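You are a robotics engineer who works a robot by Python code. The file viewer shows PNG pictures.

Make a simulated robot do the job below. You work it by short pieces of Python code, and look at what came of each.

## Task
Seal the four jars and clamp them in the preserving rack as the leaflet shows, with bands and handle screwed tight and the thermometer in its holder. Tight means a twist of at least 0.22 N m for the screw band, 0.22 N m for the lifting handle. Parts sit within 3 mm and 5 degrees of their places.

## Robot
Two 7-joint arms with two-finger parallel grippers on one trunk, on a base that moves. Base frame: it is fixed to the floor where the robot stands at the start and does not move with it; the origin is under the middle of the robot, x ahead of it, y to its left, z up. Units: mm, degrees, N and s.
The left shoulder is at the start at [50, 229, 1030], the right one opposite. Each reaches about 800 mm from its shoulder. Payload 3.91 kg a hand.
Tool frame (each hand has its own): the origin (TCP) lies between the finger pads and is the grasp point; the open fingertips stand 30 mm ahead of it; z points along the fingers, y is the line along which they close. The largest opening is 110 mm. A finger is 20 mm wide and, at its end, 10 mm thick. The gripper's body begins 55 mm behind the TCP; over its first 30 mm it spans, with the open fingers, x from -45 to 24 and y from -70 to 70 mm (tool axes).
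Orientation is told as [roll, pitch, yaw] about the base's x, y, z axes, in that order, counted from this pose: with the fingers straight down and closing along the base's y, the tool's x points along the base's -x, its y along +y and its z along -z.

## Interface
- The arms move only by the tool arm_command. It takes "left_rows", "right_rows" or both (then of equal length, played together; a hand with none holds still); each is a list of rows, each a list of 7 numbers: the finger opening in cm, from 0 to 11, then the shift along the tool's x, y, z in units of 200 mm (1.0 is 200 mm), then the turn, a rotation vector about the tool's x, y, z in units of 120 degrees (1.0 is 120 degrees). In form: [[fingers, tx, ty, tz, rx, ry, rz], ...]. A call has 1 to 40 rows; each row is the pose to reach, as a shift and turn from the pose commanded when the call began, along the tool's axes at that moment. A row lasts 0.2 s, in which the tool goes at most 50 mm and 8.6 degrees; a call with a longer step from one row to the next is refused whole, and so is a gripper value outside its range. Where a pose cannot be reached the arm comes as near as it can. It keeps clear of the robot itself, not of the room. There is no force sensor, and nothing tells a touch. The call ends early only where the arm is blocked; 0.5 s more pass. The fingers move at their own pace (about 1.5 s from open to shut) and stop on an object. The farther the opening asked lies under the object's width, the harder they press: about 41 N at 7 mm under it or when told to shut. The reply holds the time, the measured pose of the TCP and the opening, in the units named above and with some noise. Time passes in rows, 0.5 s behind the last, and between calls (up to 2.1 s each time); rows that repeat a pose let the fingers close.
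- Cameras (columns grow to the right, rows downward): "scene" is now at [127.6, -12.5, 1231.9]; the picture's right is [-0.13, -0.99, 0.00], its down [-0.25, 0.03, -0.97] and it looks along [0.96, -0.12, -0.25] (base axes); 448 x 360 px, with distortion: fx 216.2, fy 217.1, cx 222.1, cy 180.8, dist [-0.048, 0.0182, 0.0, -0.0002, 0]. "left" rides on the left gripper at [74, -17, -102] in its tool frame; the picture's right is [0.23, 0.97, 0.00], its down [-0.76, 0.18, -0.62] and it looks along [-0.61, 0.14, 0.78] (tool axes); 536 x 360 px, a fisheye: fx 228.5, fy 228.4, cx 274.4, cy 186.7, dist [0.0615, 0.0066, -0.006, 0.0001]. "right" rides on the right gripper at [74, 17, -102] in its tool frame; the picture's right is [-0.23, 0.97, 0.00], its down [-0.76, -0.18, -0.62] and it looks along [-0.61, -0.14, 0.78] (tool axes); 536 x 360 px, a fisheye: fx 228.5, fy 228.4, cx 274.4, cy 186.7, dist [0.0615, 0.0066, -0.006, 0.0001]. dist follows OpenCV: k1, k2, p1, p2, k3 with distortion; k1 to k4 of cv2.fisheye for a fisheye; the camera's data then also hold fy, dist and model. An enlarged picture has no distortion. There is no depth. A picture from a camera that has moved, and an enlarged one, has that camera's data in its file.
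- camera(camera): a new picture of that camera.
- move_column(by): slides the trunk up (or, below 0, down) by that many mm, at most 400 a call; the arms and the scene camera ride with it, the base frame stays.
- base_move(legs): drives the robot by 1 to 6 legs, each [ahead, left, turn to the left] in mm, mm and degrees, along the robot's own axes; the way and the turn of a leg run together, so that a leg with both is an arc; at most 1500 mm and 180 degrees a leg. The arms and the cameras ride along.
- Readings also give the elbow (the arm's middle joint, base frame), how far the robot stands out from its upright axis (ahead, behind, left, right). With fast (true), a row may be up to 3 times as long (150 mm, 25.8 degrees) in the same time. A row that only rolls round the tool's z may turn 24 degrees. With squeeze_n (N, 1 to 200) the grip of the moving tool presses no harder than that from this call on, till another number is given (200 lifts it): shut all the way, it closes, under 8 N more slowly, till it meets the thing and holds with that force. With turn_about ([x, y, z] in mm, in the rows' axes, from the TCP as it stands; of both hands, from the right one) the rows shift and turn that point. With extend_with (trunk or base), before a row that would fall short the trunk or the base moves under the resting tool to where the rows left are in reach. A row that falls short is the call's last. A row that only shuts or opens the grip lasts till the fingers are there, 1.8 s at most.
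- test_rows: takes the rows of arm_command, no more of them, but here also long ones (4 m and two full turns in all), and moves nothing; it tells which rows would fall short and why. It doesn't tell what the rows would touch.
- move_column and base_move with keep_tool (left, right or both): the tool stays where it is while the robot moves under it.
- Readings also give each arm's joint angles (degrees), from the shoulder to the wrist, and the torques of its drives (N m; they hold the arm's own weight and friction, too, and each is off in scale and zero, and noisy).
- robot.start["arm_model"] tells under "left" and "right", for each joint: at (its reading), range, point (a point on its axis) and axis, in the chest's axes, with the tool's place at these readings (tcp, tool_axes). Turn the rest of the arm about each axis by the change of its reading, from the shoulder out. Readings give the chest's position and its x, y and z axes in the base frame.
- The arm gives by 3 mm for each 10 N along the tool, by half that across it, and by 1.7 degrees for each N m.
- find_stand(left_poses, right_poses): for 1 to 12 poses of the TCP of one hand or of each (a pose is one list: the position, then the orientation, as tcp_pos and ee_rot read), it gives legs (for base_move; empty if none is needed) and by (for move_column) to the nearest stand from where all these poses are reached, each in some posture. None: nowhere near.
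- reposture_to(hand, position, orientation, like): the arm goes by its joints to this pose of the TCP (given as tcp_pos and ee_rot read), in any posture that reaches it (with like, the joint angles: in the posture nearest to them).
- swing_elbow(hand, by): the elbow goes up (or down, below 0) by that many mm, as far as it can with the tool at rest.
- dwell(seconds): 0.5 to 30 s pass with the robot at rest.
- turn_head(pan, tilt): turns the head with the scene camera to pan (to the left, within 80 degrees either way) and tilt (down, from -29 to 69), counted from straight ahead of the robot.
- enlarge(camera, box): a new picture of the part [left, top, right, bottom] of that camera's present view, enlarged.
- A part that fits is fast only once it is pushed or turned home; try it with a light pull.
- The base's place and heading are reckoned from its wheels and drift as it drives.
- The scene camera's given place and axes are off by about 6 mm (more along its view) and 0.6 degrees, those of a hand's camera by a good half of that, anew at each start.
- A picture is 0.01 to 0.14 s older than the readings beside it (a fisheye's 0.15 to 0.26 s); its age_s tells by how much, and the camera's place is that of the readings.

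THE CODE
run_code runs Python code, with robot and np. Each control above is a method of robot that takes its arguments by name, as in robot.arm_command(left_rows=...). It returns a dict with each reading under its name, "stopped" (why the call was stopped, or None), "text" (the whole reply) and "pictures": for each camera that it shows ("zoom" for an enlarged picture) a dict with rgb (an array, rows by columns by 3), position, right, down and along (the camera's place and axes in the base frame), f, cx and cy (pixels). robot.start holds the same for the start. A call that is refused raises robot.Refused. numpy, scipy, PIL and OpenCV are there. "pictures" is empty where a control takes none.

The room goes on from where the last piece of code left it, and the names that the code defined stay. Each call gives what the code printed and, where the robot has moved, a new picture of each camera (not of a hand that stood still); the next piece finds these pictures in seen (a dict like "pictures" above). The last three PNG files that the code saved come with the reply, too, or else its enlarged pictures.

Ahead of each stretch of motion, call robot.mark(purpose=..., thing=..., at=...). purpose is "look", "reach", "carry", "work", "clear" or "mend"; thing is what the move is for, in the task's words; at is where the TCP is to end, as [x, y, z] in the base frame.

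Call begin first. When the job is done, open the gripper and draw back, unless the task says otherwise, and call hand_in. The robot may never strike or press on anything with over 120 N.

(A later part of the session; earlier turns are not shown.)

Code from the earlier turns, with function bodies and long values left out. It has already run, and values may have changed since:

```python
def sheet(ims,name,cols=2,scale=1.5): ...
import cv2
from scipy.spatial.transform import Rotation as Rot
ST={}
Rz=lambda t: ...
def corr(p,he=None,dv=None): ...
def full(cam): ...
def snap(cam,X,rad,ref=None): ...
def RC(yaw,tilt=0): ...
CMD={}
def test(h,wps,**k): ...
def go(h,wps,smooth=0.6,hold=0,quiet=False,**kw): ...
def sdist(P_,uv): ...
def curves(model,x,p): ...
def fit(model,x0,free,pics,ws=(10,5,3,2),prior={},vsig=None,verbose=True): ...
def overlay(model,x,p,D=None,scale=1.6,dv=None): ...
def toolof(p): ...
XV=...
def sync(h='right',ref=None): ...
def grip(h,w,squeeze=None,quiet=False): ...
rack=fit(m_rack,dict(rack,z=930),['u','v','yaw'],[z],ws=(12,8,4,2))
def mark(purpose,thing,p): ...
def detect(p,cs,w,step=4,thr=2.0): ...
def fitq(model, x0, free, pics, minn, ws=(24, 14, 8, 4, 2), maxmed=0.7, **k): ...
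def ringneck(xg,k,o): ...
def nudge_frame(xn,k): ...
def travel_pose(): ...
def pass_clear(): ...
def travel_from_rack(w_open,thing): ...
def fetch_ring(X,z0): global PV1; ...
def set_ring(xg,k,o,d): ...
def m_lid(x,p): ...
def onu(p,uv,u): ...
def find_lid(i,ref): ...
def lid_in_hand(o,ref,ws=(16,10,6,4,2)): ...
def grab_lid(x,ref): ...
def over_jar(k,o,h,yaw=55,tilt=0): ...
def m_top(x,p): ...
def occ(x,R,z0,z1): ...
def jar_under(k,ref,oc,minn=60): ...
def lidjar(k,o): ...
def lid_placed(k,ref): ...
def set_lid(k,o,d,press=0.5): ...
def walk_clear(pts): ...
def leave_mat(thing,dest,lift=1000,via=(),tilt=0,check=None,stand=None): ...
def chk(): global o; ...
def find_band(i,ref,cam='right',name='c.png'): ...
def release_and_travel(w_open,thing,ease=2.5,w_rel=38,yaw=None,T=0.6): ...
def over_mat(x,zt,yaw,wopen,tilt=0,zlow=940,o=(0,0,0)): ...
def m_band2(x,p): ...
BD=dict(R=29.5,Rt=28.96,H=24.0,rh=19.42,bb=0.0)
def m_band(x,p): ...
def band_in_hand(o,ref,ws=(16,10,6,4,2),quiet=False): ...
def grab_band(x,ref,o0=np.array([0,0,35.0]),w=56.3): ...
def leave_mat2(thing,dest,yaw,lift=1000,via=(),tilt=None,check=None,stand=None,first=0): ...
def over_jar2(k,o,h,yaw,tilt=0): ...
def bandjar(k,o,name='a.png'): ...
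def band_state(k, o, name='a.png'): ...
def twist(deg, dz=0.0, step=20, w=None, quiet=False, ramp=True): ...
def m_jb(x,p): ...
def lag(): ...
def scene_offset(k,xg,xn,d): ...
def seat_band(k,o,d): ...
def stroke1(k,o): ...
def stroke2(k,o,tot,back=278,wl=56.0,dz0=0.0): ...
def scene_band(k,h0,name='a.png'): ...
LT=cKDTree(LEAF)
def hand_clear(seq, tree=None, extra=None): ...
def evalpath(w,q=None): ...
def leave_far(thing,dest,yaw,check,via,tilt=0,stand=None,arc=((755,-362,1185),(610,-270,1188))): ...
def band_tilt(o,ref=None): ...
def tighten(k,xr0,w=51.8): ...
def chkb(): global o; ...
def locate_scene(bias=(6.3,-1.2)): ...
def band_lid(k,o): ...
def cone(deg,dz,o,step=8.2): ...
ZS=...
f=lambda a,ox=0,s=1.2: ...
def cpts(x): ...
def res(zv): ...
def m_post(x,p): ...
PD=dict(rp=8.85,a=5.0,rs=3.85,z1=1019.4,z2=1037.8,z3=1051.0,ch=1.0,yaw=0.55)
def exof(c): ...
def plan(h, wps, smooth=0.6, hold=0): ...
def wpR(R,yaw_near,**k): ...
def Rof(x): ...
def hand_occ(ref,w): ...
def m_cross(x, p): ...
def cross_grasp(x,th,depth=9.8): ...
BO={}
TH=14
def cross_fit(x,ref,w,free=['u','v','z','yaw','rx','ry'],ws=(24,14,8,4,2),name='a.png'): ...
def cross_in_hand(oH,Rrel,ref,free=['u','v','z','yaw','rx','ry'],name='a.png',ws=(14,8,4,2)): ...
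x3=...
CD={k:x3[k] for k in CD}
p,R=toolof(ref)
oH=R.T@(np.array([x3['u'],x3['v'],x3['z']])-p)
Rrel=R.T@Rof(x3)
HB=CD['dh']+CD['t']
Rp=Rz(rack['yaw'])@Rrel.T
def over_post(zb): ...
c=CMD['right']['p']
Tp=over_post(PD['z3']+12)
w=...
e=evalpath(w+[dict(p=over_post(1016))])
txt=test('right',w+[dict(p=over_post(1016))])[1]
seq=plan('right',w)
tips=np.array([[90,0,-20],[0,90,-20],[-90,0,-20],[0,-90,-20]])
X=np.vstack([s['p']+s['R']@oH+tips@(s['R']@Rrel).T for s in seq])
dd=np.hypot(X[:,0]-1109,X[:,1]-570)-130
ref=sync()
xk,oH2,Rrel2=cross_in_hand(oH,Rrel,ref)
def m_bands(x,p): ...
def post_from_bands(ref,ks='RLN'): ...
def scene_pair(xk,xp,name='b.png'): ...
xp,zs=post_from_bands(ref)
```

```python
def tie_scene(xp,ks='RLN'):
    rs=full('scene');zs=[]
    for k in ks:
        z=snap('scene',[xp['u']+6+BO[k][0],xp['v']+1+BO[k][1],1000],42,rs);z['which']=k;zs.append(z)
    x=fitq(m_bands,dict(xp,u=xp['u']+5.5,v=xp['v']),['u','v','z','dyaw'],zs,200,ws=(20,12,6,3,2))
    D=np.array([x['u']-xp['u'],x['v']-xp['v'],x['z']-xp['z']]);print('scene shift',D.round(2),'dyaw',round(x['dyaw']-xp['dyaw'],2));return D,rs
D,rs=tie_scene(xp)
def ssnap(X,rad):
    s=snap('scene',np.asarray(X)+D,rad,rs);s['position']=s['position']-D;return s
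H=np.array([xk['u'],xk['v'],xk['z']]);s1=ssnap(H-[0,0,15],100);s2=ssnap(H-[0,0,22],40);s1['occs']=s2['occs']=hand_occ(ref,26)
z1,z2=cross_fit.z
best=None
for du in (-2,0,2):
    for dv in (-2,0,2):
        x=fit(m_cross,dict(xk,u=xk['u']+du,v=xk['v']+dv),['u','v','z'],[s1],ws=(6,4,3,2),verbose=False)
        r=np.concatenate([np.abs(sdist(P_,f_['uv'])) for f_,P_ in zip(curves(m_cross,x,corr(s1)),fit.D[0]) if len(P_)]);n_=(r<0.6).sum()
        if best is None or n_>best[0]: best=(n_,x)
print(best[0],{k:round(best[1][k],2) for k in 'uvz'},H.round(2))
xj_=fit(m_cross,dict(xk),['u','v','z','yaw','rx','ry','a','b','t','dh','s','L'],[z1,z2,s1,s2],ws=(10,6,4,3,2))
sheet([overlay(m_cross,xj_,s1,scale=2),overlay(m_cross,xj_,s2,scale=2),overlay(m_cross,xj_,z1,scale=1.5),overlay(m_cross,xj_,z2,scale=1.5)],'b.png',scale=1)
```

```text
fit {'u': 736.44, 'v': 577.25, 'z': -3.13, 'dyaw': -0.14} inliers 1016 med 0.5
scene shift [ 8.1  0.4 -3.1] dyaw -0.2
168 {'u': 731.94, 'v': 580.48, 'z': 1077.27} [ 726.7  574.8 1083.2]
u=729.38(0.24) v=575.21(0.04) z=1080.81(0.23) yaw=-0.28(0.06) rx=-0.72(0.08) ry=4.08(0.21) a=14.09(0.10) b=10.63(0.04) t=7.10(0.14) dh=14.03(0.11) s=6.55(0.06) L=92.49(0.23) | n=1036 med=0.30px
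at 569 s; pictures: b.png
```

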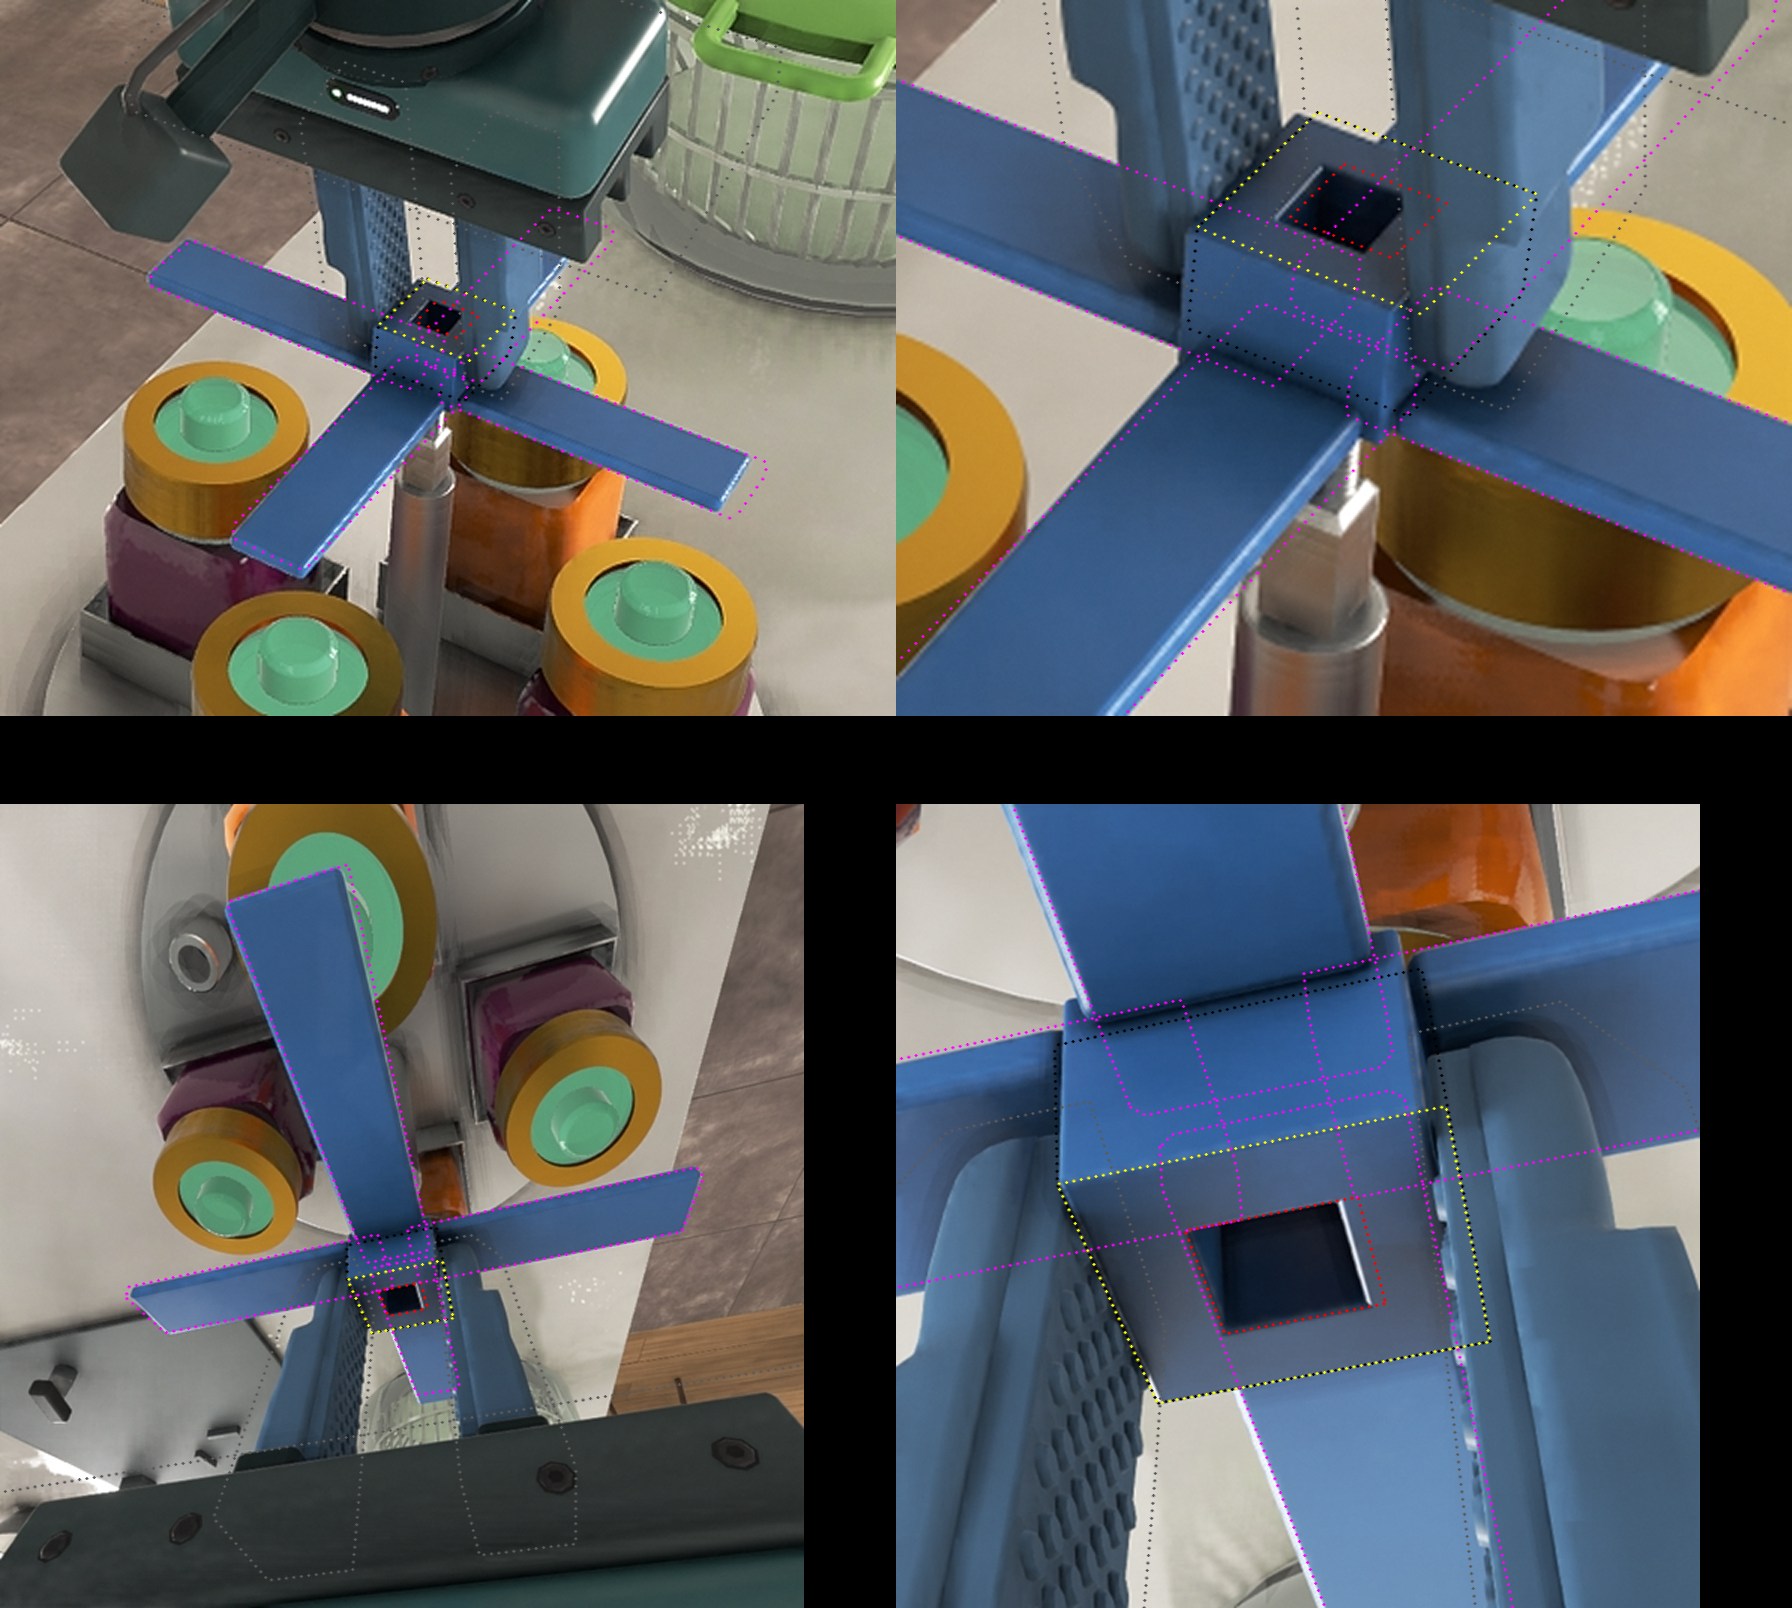

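```python
cam=corr(z1)['position']
def scaled(x,s):
    H=cam+(np.array([x['u'],x['v'],x['z']])-cam)*s;y=dict(x,u=H[0],v=H[1],z=H[2])
    for k in CD: y[k]=x[k]*s
    return y
for s_ in (1.0,.99,.98,.97,.96,.95,.94):
    y=scaled(xk,s_);tot_=0
    for pic in (s1,s2):
        cs=curves(m_cross,y,corr(pic));Dd=detect(pic,cs,3);r=np.concatenate([np.abs(sdist(P_,f_['uv'])) for f_,P_ in zip(cs,Dd) if len(P_)]);tot_+=np.exp(-(r/1.0)**2).sum()
    print(s_,round(tot_),[round(y[k],1) for k in 'uvz'])
y=scaled(xk,.97)
sheet([overlay(m_cross,y,s1,scale=2),overlay(m_cross,y,s2,scale=2)],'b.png',scale=1)
```

```text
1.0 59 [np.float64(726.7), np.float64(574.8), np.float64(1083.2)]
0.99 43 [np.float64(725.7), np.float64(575.0), np.float64(1084.2)]
0.98 41 [np.float64(724.6), np.float64(575.2), np.float64(1085.2)]
0.97 96 [np.float64(723.6), np.float64(575.3), np.float64(1086.2)]
0.96 68 [np.float64(722.6), np.float64(575.5), np.float64(1087.1)]
0.95 48 [np.float64(721.6), np.float64(575.7), np.float64(1088.1)]
0.94 44 [np.float64(720.6), np.float64(575.9), np.float64(1089.1)]
at 569 s; pictures: b.png
```

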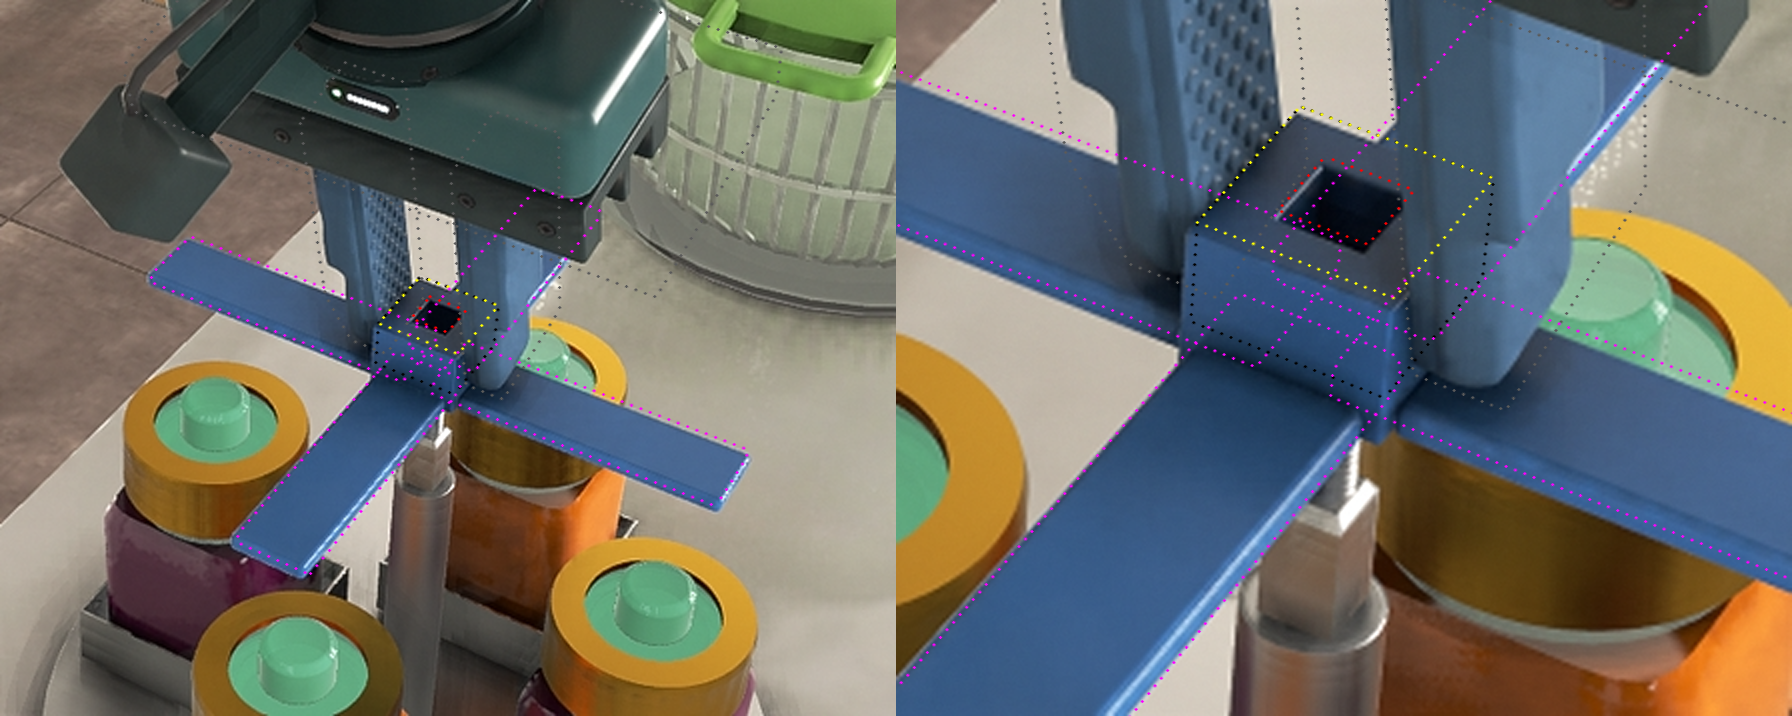

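```python
y=scaled(xk,.971);CD={k:y[k] for k in CD};HB=CD['dh']+CD['t'];p,R=toolof(ref);oH=R.T@(np.array([y['u'],y['v'],y['z']])-p);Rrel=R.T@Rof(y);xk=y;print(CD,oH)
def scene_pair(xk,xp,name='b.png'):
    global D,rs
    D,rs=tie_scene(xp);H=np.array([xk['u'],xk['v'],xk['z']]);s2=ssnap(H-[0,0,15],100);s=ssnap([xp['u'],xp['v'],(xk['z']+1020)/2],40)
    s['occs']=s2['occs']=hand_occ(full('right'),26)
    xs=fitq(m_cross,xk,['u','v'],[s2,s],120,ws=(10,8,6,3,2),maxmed=1.5)
    def m_p(x,p):
        fs=m_post(x,p);n0=len(fs);oc=[dict(X=f_['X'],hull=True,kind='none',col=(0,0,0)) for f_ in m_cross(xs,dict(p,occs=[])) if f_.get('hull')]
        return [dict(f_,not_in=f_.get('not_in',[])+list(range(n0,n0+len(oc)))) for f_ in fs]+oc
    xq=fitq(m_p,dict(PD,u=xp['u'],v=xp['v'],z=xp['z']),['u','v'],[s],15,ws=(12,10,6,3,2),maxmed=1.5)
    e=H[:2]-rs['position'][:2];e/=np.linalg.norm(e);n=np.array([-e[1],e[0]]);ds=np.array([xs['u']-xq['u'],xs['v']-xq['v']]);dh=H[:2]-[xp['u'],xp['v']]
    print('scene offset',np.round(ds,2).tolist(),'hand',np.round(dh,2).tolist(),'across',round(ds@n,2),round(dh@n,2),'along',round(ds@e,2),round(dh@e,2),'hub bottom over stud top',round(xk['z']-HB-xp['z']-PD['z3'],2))
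    sheet([overlay(m_p,xq,s,scale=2),overlay(m_cross,xs,s2,scale=2)],name,scale=1);return ds,dh
ds,dh=scene_pair(xk,xp)
```

```text
{'a': 12.179120851644859, 's': 5.586387151608078, 'L': 87.97259999999999, 'b': 10.614671686233914, 't': 5.509732316049364, 'dh': 14.505163240343713, 'bv': 1.1652} [ 1.3  0.2 18. ]
  fit {'u': 736.43, 'v': 577.25, 'z': -3.12, 'dyaw': -0.14} inliers 1013 med 0.5
scene shift [ 8.1  0.4 -3.1] dyaw -0.2
  fit {'u': 721.88, 'v': 575.4} inliers 404 med 0.48
  fit {'u': 728.94, 'v': 577.28} inliers 80 med 0.43
scene offset [-7.07, -1.88] hand [-4.64, -1.56] across 1.33 0.58 along -7.19 -4.86 hub bottom over stud top 15.07
at 569 s; pictures: b.png
```

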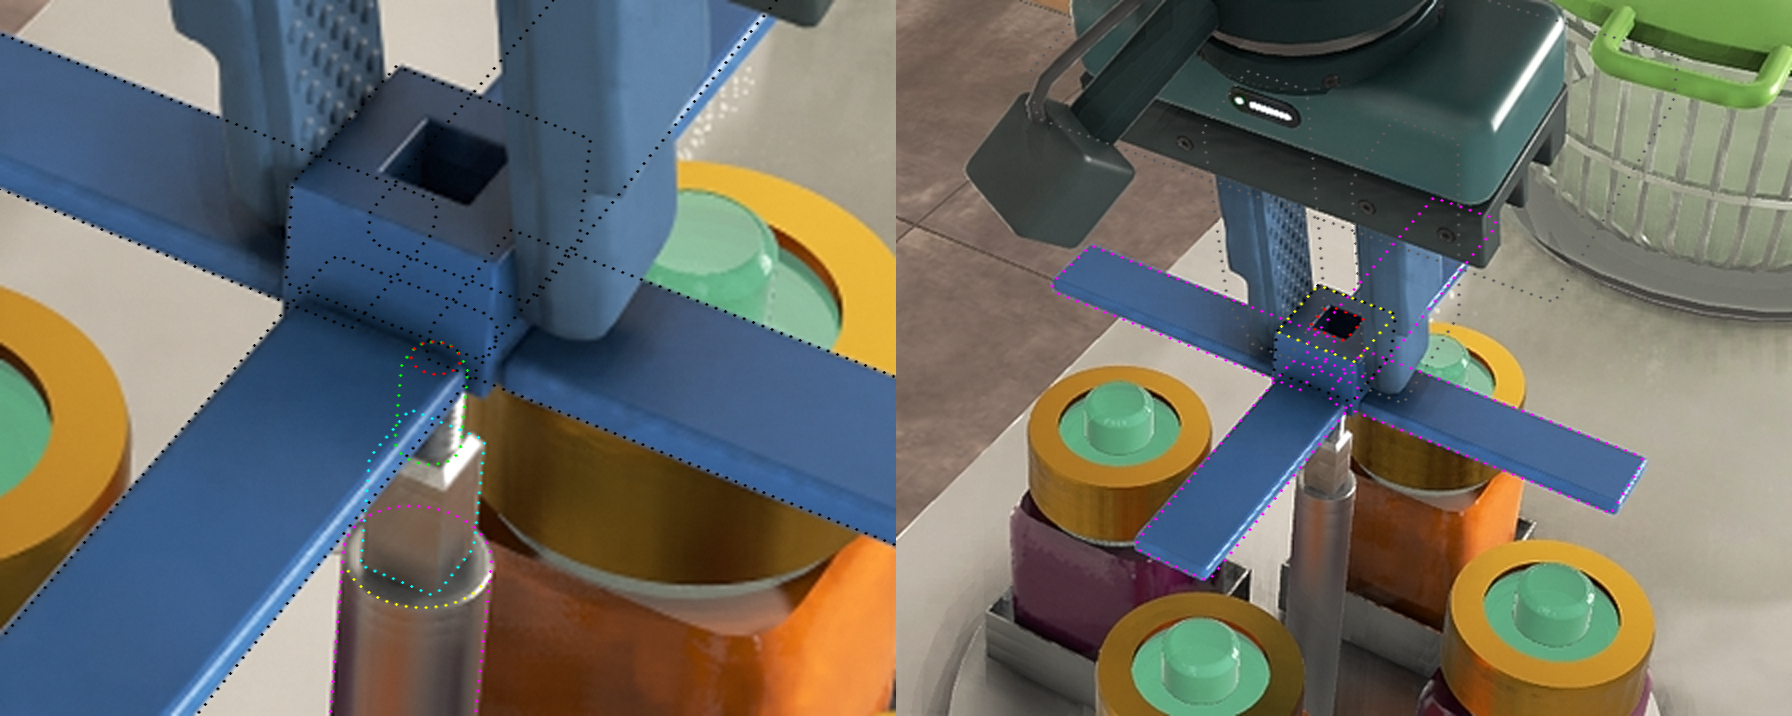

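```python
c=CMD['right']['p'].copy();tq=np.array(ST['right_joint torques'])
go('right',[dict(p=c+[4.2,1.6,-9],v=25,keep=True),dict(p=c+[4.2,1.6,-19.5],v=18,keep=True)],smooth=0.3,hold=1)
ref=sync();xk,oH2,Rrel2=cross_in_hand(oH,Rrel,ref);xp,zs=post_from_bands(ref)
print('dtau',np.round(np.array(ST['right_joint torques'])-tq,2))
ds,dh=scene_pair(xk,xp)
```

```text
t=571.1 right tcp [ 725.   574.8 1085.3] err [ 0.2 -2.   1. ] rot err [-0.09, 0.11, -0.06] w 25.2 elbow [ 777.1  290.3 1250.5] chest z 1285.1
  q [ 74.3  66.9 -74.4 112.9  71.6 -98.8 111. ] tau [8.97, 2.52, 5.98, -0.64, -0.22, 0.02, 0.13] 
actual-cmd [1.05, -1.17, 0.46] [0.06, -0.05, -0.01]
  fit {'u': 728.97, 'v': 575.67, 'z': 1066.91} inliers 289 med 0.25
u=728.97(0.09) v=575.81(0.04) z=1067.06(0.10) yaw=0.86(0.05) rx=0.22(0.10) ry=-0.52(0.13) | n=682 med=0.29px
hub in tool [1.36, 0.19, 17.94] turn in grip [-0.04, -0.01, -0.01]
  fit {'u': 730.18, 'v': 575.89, 'z': 0.21, 'dyaw': 0.03} inliers 1192 med 0.38
dtau [ 0.1  0.8 -0.2 -0.2  0.   0.1 -0. ]
  fit {'u': 736.5, 'v': 577.23, 'z': -3.23, 'dyaw': -0.19} inliers 904 med 0.47
scene shift [ 6.3  1.4 -3.4] dyaw -0.22
  fit {'u': 728.02, 'v': 575.16} inliers 417 med 0.49
  fit {'u': 730.87, 'v': 576.15} inliers 59 med 0.52
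scene offset [-2.86, -0.98] hand [-1.21, -0.07] across 0.32 0.45 along -3.0 -1.13 hub bottom over stud top -4.16
at 571 s; pictures: scene, right, a.png, b.png
```

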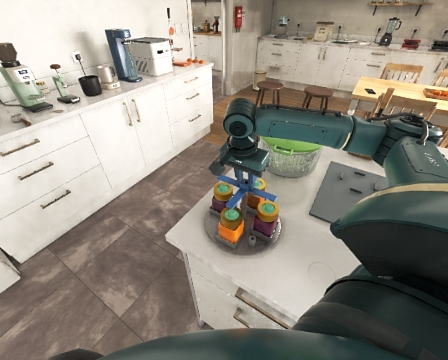

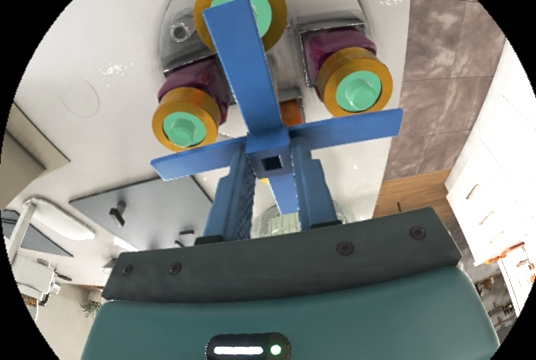

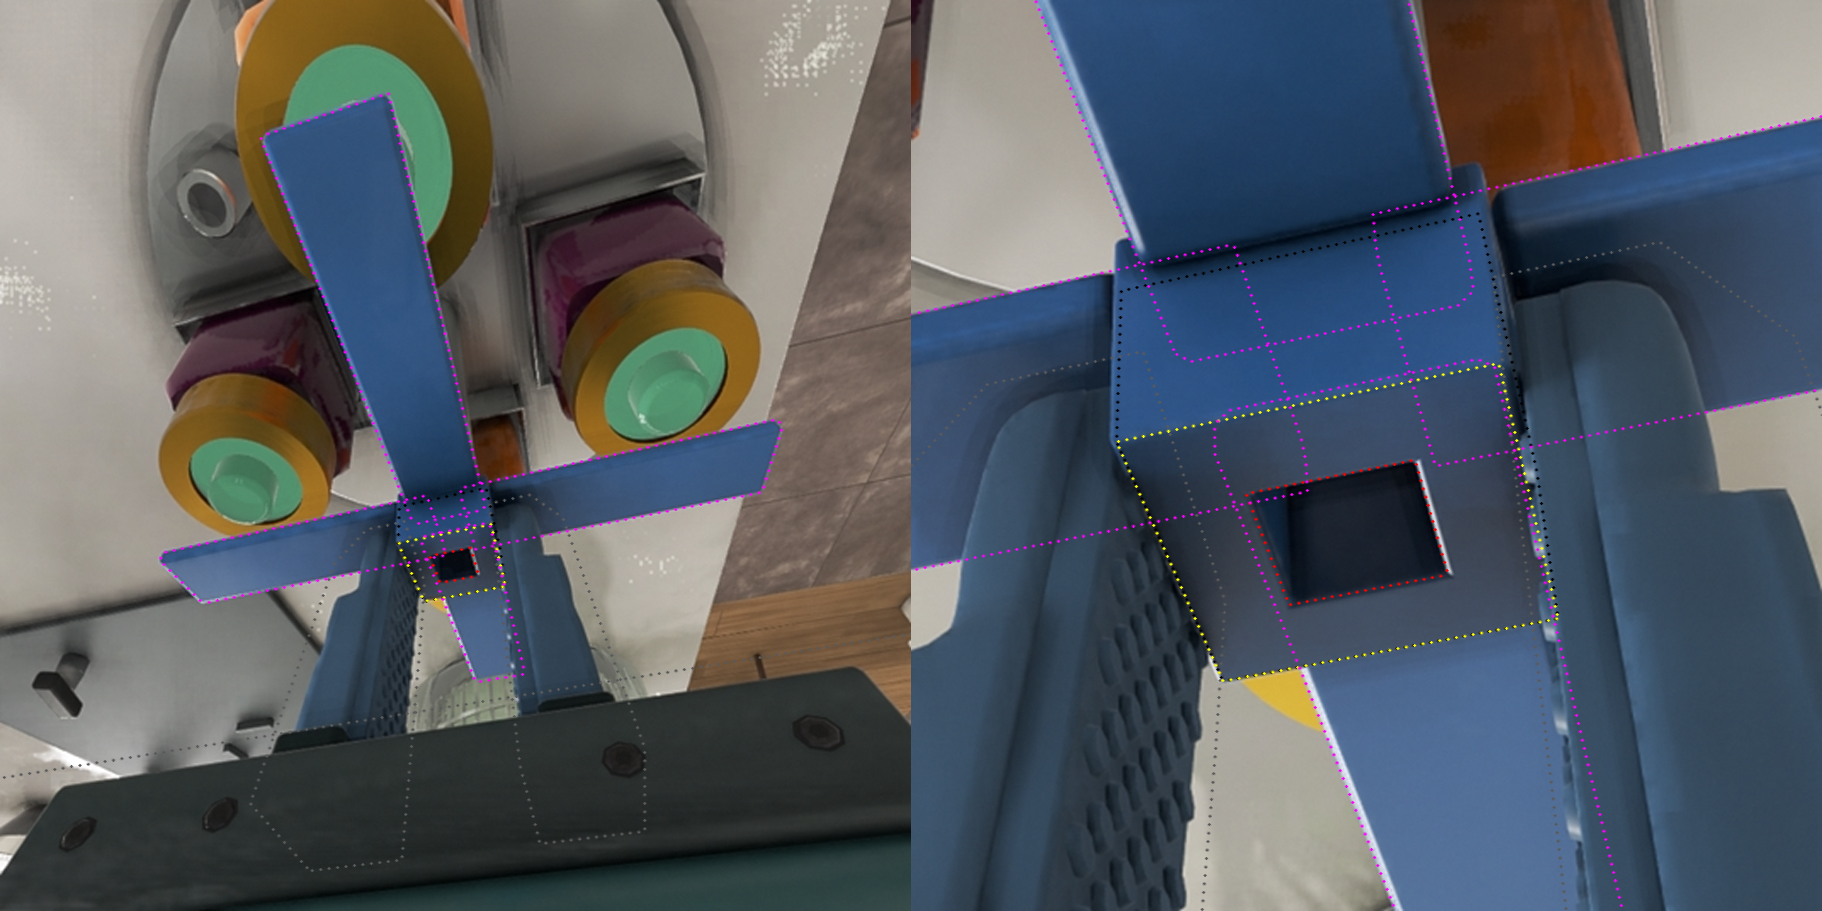

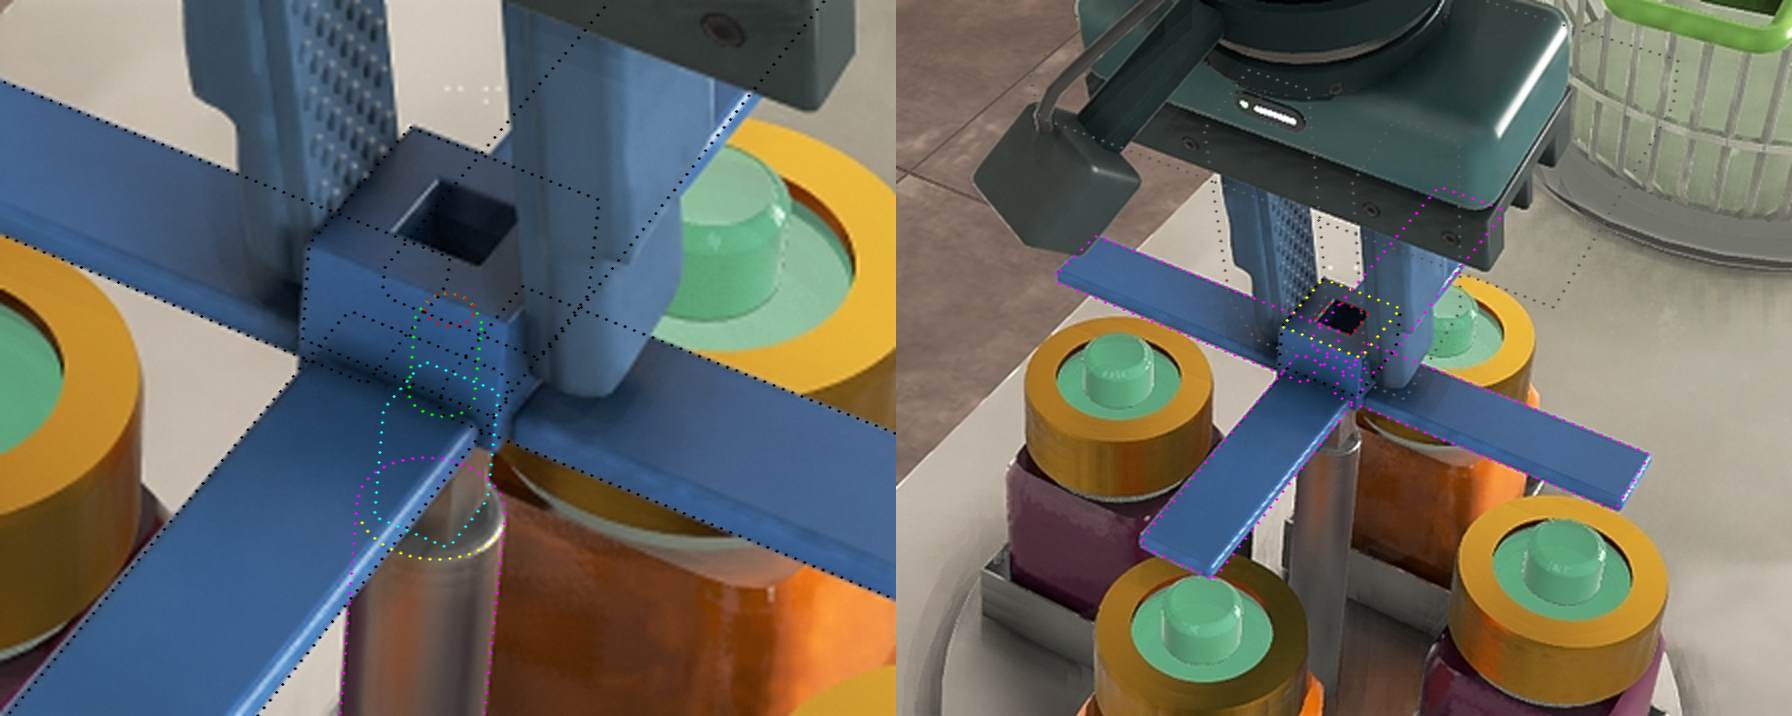

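```python
c=CMD['right']['p'].copy();tq=np.array(ST['right_joint torques'])
go('right',[dict(p=c+[0.9,0.1,-5],v=15,keep=True),dict(p=c+[0.9,0.1,-15.5],v=15,keep=True)],smooth=0.3,hold=1)
ref=sync();xk,oH2,Rrel2=cross_in_hand(oH,Rrel,ref);xp,zs=post_from_bands(ref)
print('dtau',np.round(np.array(ST['right_joint torques'])-tq,2),'offset',round(xk['u']-xp['u'],2),round(xk['v']-xp['v'],2),'hub bottom z',round(xk['z']-HB-xp['z'],2))
```

```text
t=572.8 right tcp [ 723.5  577.1 1069.3] err [-3.3  1.4  0. ] rot err [-0.06, 0.26, 0.08] w 25.2 elbow [ 777.1  290.3 1250.5] chest z 1285.1
  q [ 74.6  67.  -77.5 112.4  70.8 -96.  111.4] tau [9.28, 3.49, 5.87, -1.45, -0.81, -0.27, 0.12] 
actual-cmd [-2.19, 1.52, 0.88] [-0.02, 0.26, 0.0]
  fit {'u': 727.59, 'v': 577.37, 'z': 1052.28} inliers 290 med 0.3
u=727.59(0.09) v=577.43(0.04) z=1052.43(0.10) yaw=0.83(0.05) rx=0.17(0.10) ry=-0.27(0.12) | n=663 med=0.30px
hub in tool [1.36, 0.19, 17.93] turn in grip [-0.0, -0.02, 0.02]
  fit {'u': 729.03, 'v': 576.66, 'z': -0.41, 'dyaw': 0.02} inliers 986 med 0.47
dtau [ 0.3  1.  -0.1 -0.8 -0.6 -0.3 -0. ] offset -1.44 0.77 hub bottom z 1032.83
at 573 s; pictures: scene, right, a.png
```

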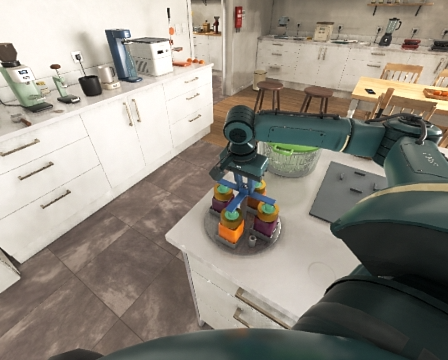

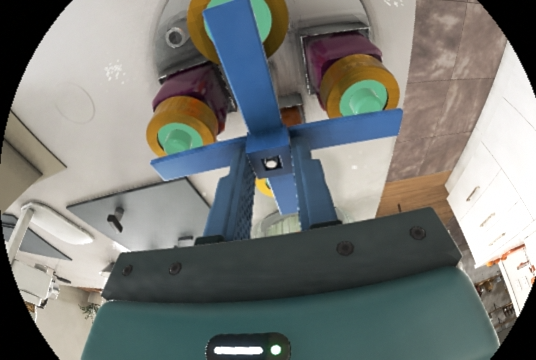

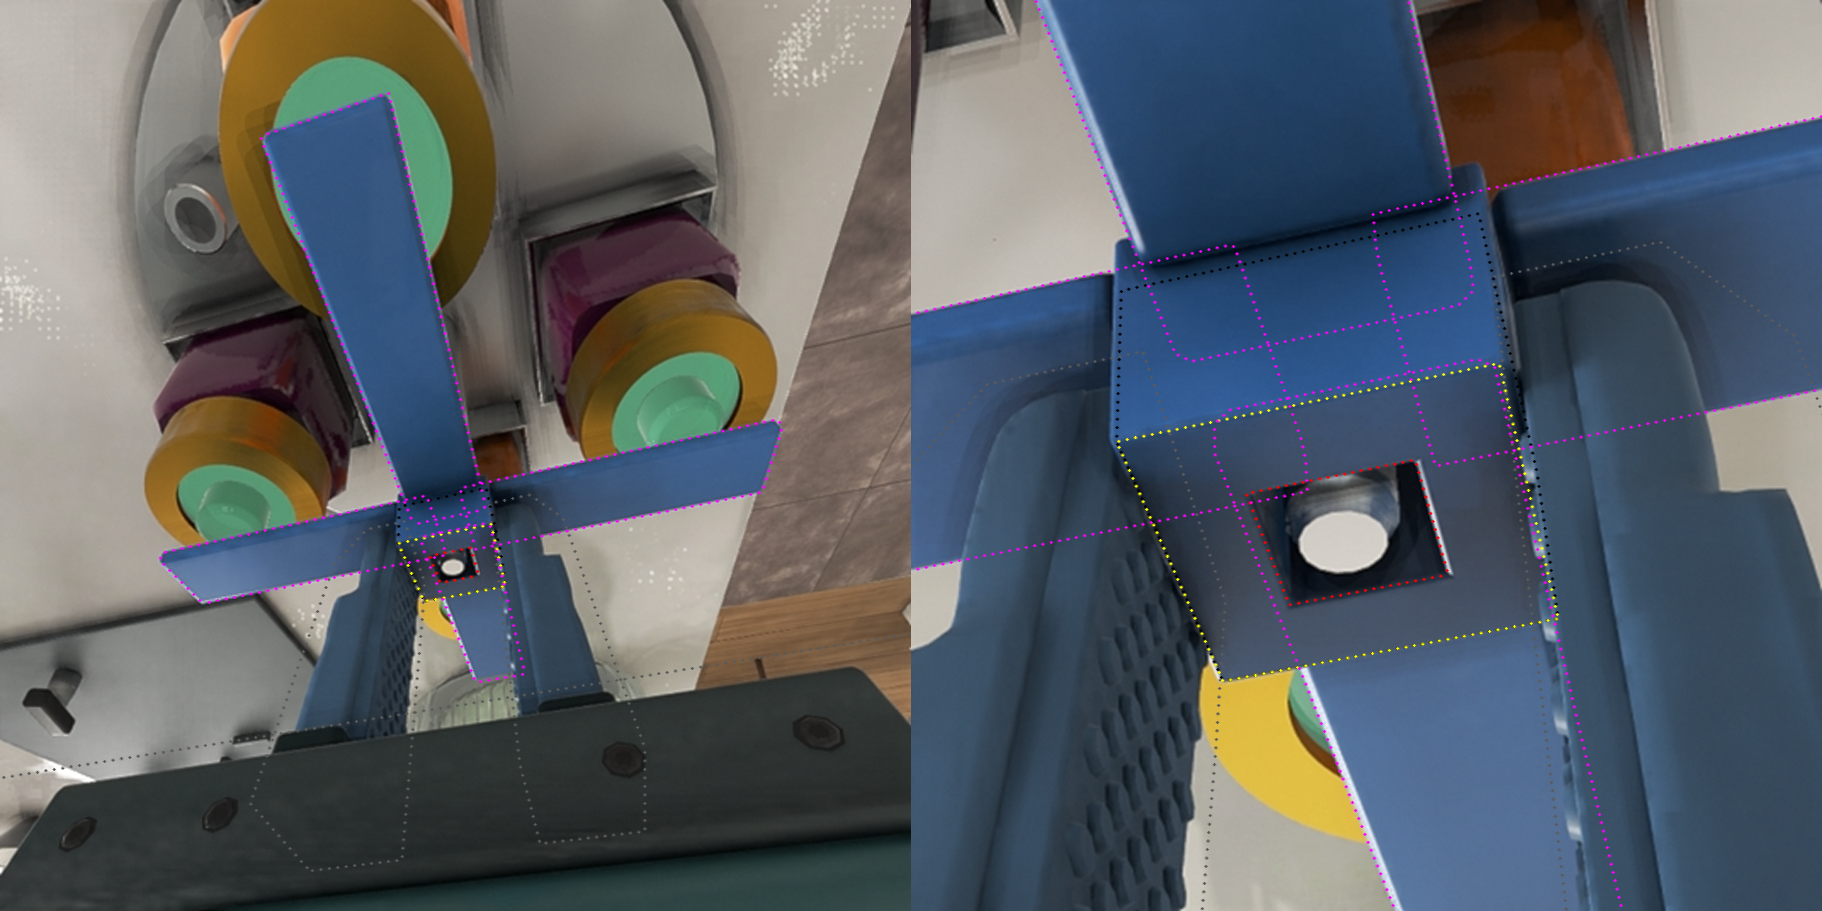

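```python
c=CMD['right']['p'].copy();tq=np.array(ST['right_joint torques'])
go('right',[dict(p=c+[-0.6,0.0,-17],v=18,keep=True)],smooth=0.3,hold=1)
ref=sync();xk,oH2,Rrel2=cross_in_hand(oH,Rrel,ref)
try:
    xp,zs=post_from_bands(ref);print('offset',round(xk['u']-xp['u'],2),round(xk['v']-xp['v'],2),'hub bottom z',round(xk['z']-HB-xp['z'],2))
except Exception as e: print(e)
print('dtau',np.round(np.array(ST['right_joint torques'])-tq,2))
rs=full('scene');s=snap('scene',[735,577,1015],75,rs);rl=full('left');zl=snap('left',[728,575,1015],90,rl)
sheet([cv2.resize(s['rgb'],None,fx=2,fy=2,interpolation=cv2.INTER_CUBIC),cv2.resize(zl['rgb'],None,fx=1.6,fy=1.6,interpolation=cv2.INTER_CUBIC)],'b.png',scale=1)
```

```text
t=574.5 right tcp [ 723.9  575.1 1060.3] err [-0.  -2.1  7.1] rot err [0.25, -0.4, -0.15] w 25.2 elbow [ 776.1  291.2 1246.3] chest z 1285.3
  q [ 73.2  66.8 -77.9 112.4  69.3 -94.9 111.9] tau [3.64, 0.85, 1.69, -0.71, 0.46, 0.68, 0.2] 
actual-cmd [-1.2, -1.75, 6.41] [0.16, -0.45, -0.17]
  fit {'u': 725.83, 'v': 575.77, 'z': 1041.8} inliers 282 med 0.34
u=725.82(0.10) v=575.72(0.04) z=1042.01(0.11) yaw=0.67(0.05) rx=0.39(0.10) ry=-0.75(0.13) | n=662 med=0.34px
hub in tool [1.43, 0.19, 17.76] turn in grip [-0.06, -0.05, 0.03]
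  fit {'u': 727.52, 'v': 575.85, 'z': 0.2, 'dyaw': -0.05} inliers 953 med 0.41
offset -1.71 -0.13 hub bottom z 1021.79
dtau [-5.6 -2.6 -4.2  0.7  1.3  0.9  0.1]
at 575 s; pictures: scene, right, a.png, b.png
```

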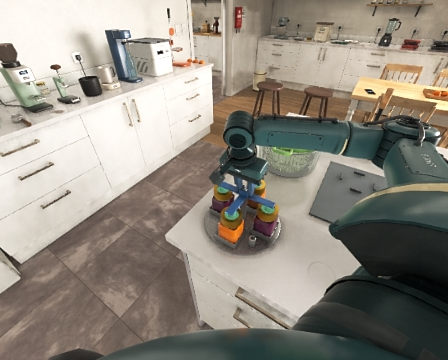

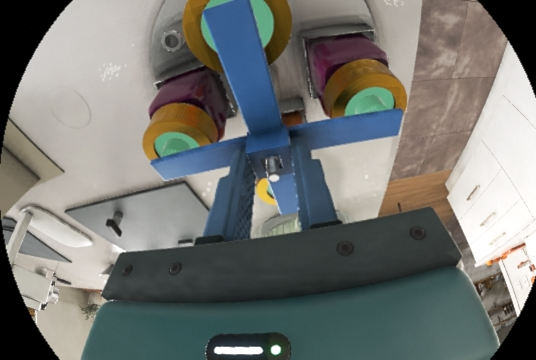

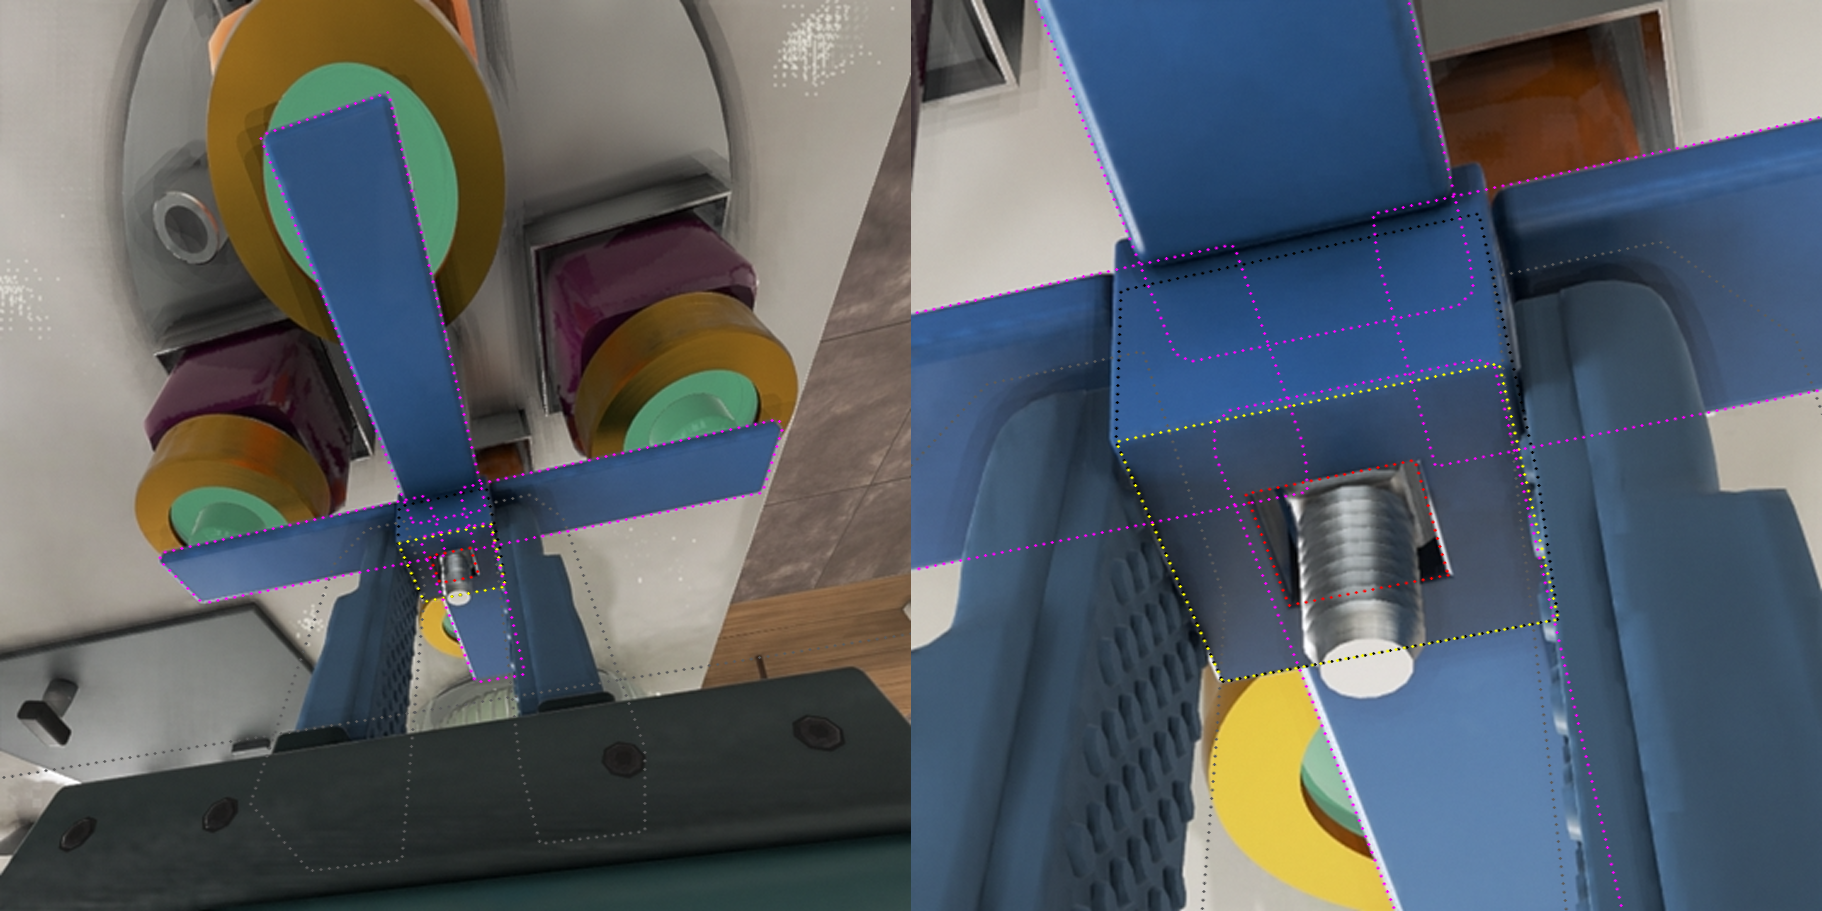

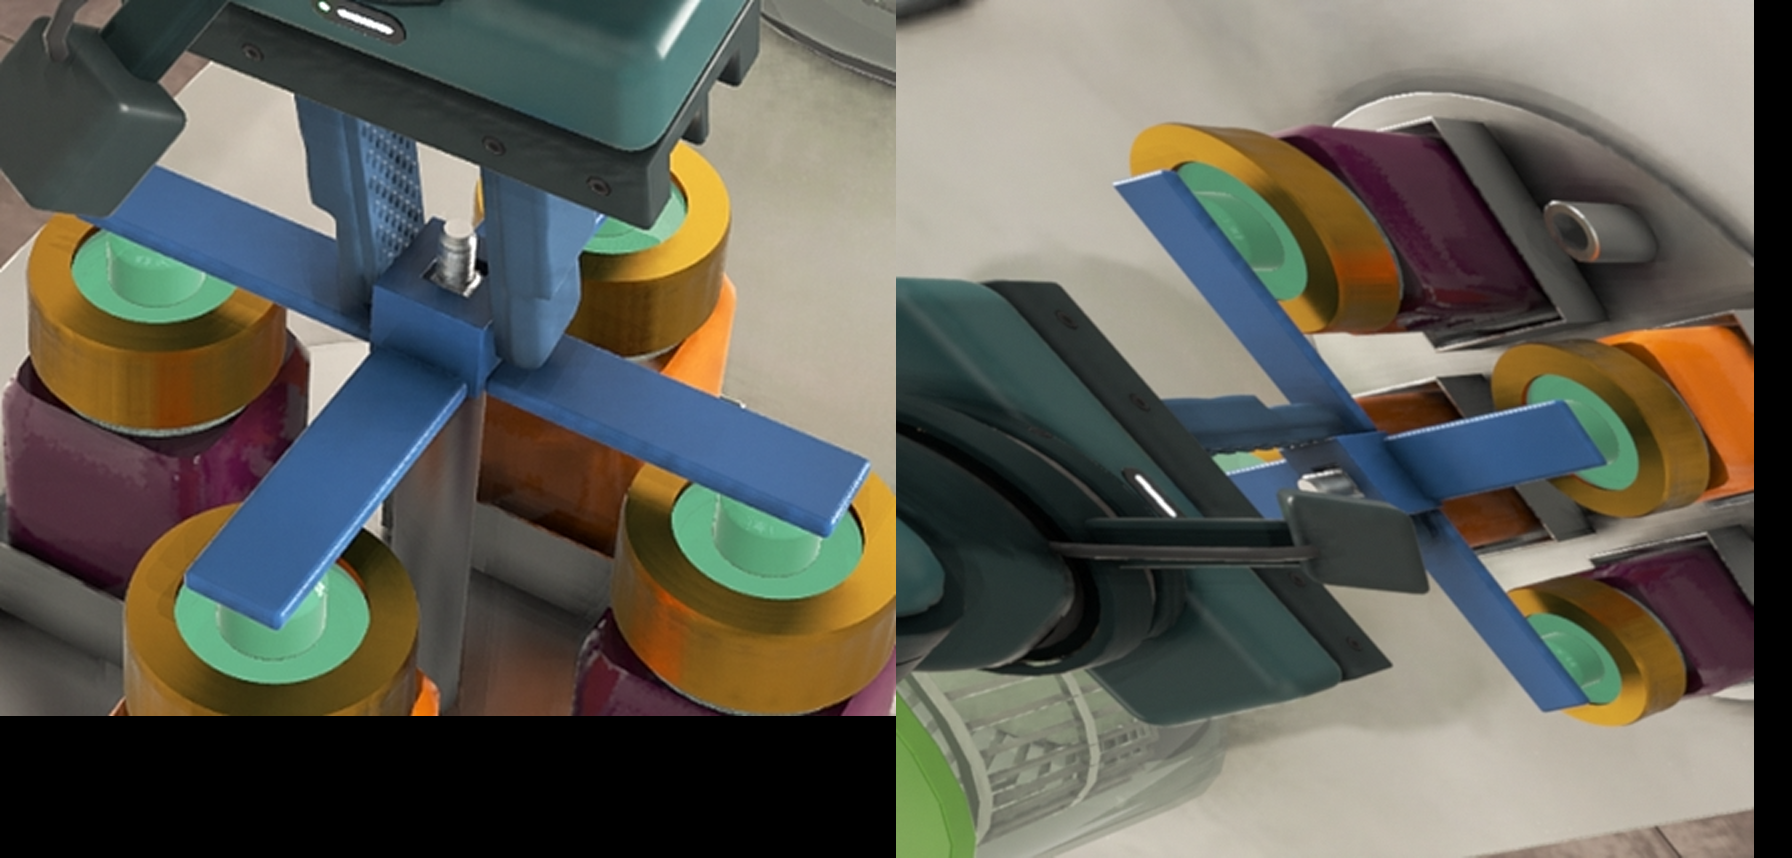

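```python
zh=snap('right',[921,208,930],42,ref);zhl=snap('left',[921,208,930],45,rl)
HV=[XV['handle'][0],XV['handle'][1],zh,dict(ZS['handle'],position=ZS['handle']['position']-[6.3,-1.2,0]),zhl]
gam=lambda p:np.clip((np.asarray(p['rgb'],float)/255)**0.6*255*1.1,0,255).astype(np.uint8)
sheet([gam(p) for p in HV],'a.png',cols=3,scale=1.2)
```

```text
at 575 s; pictures: a.png
```

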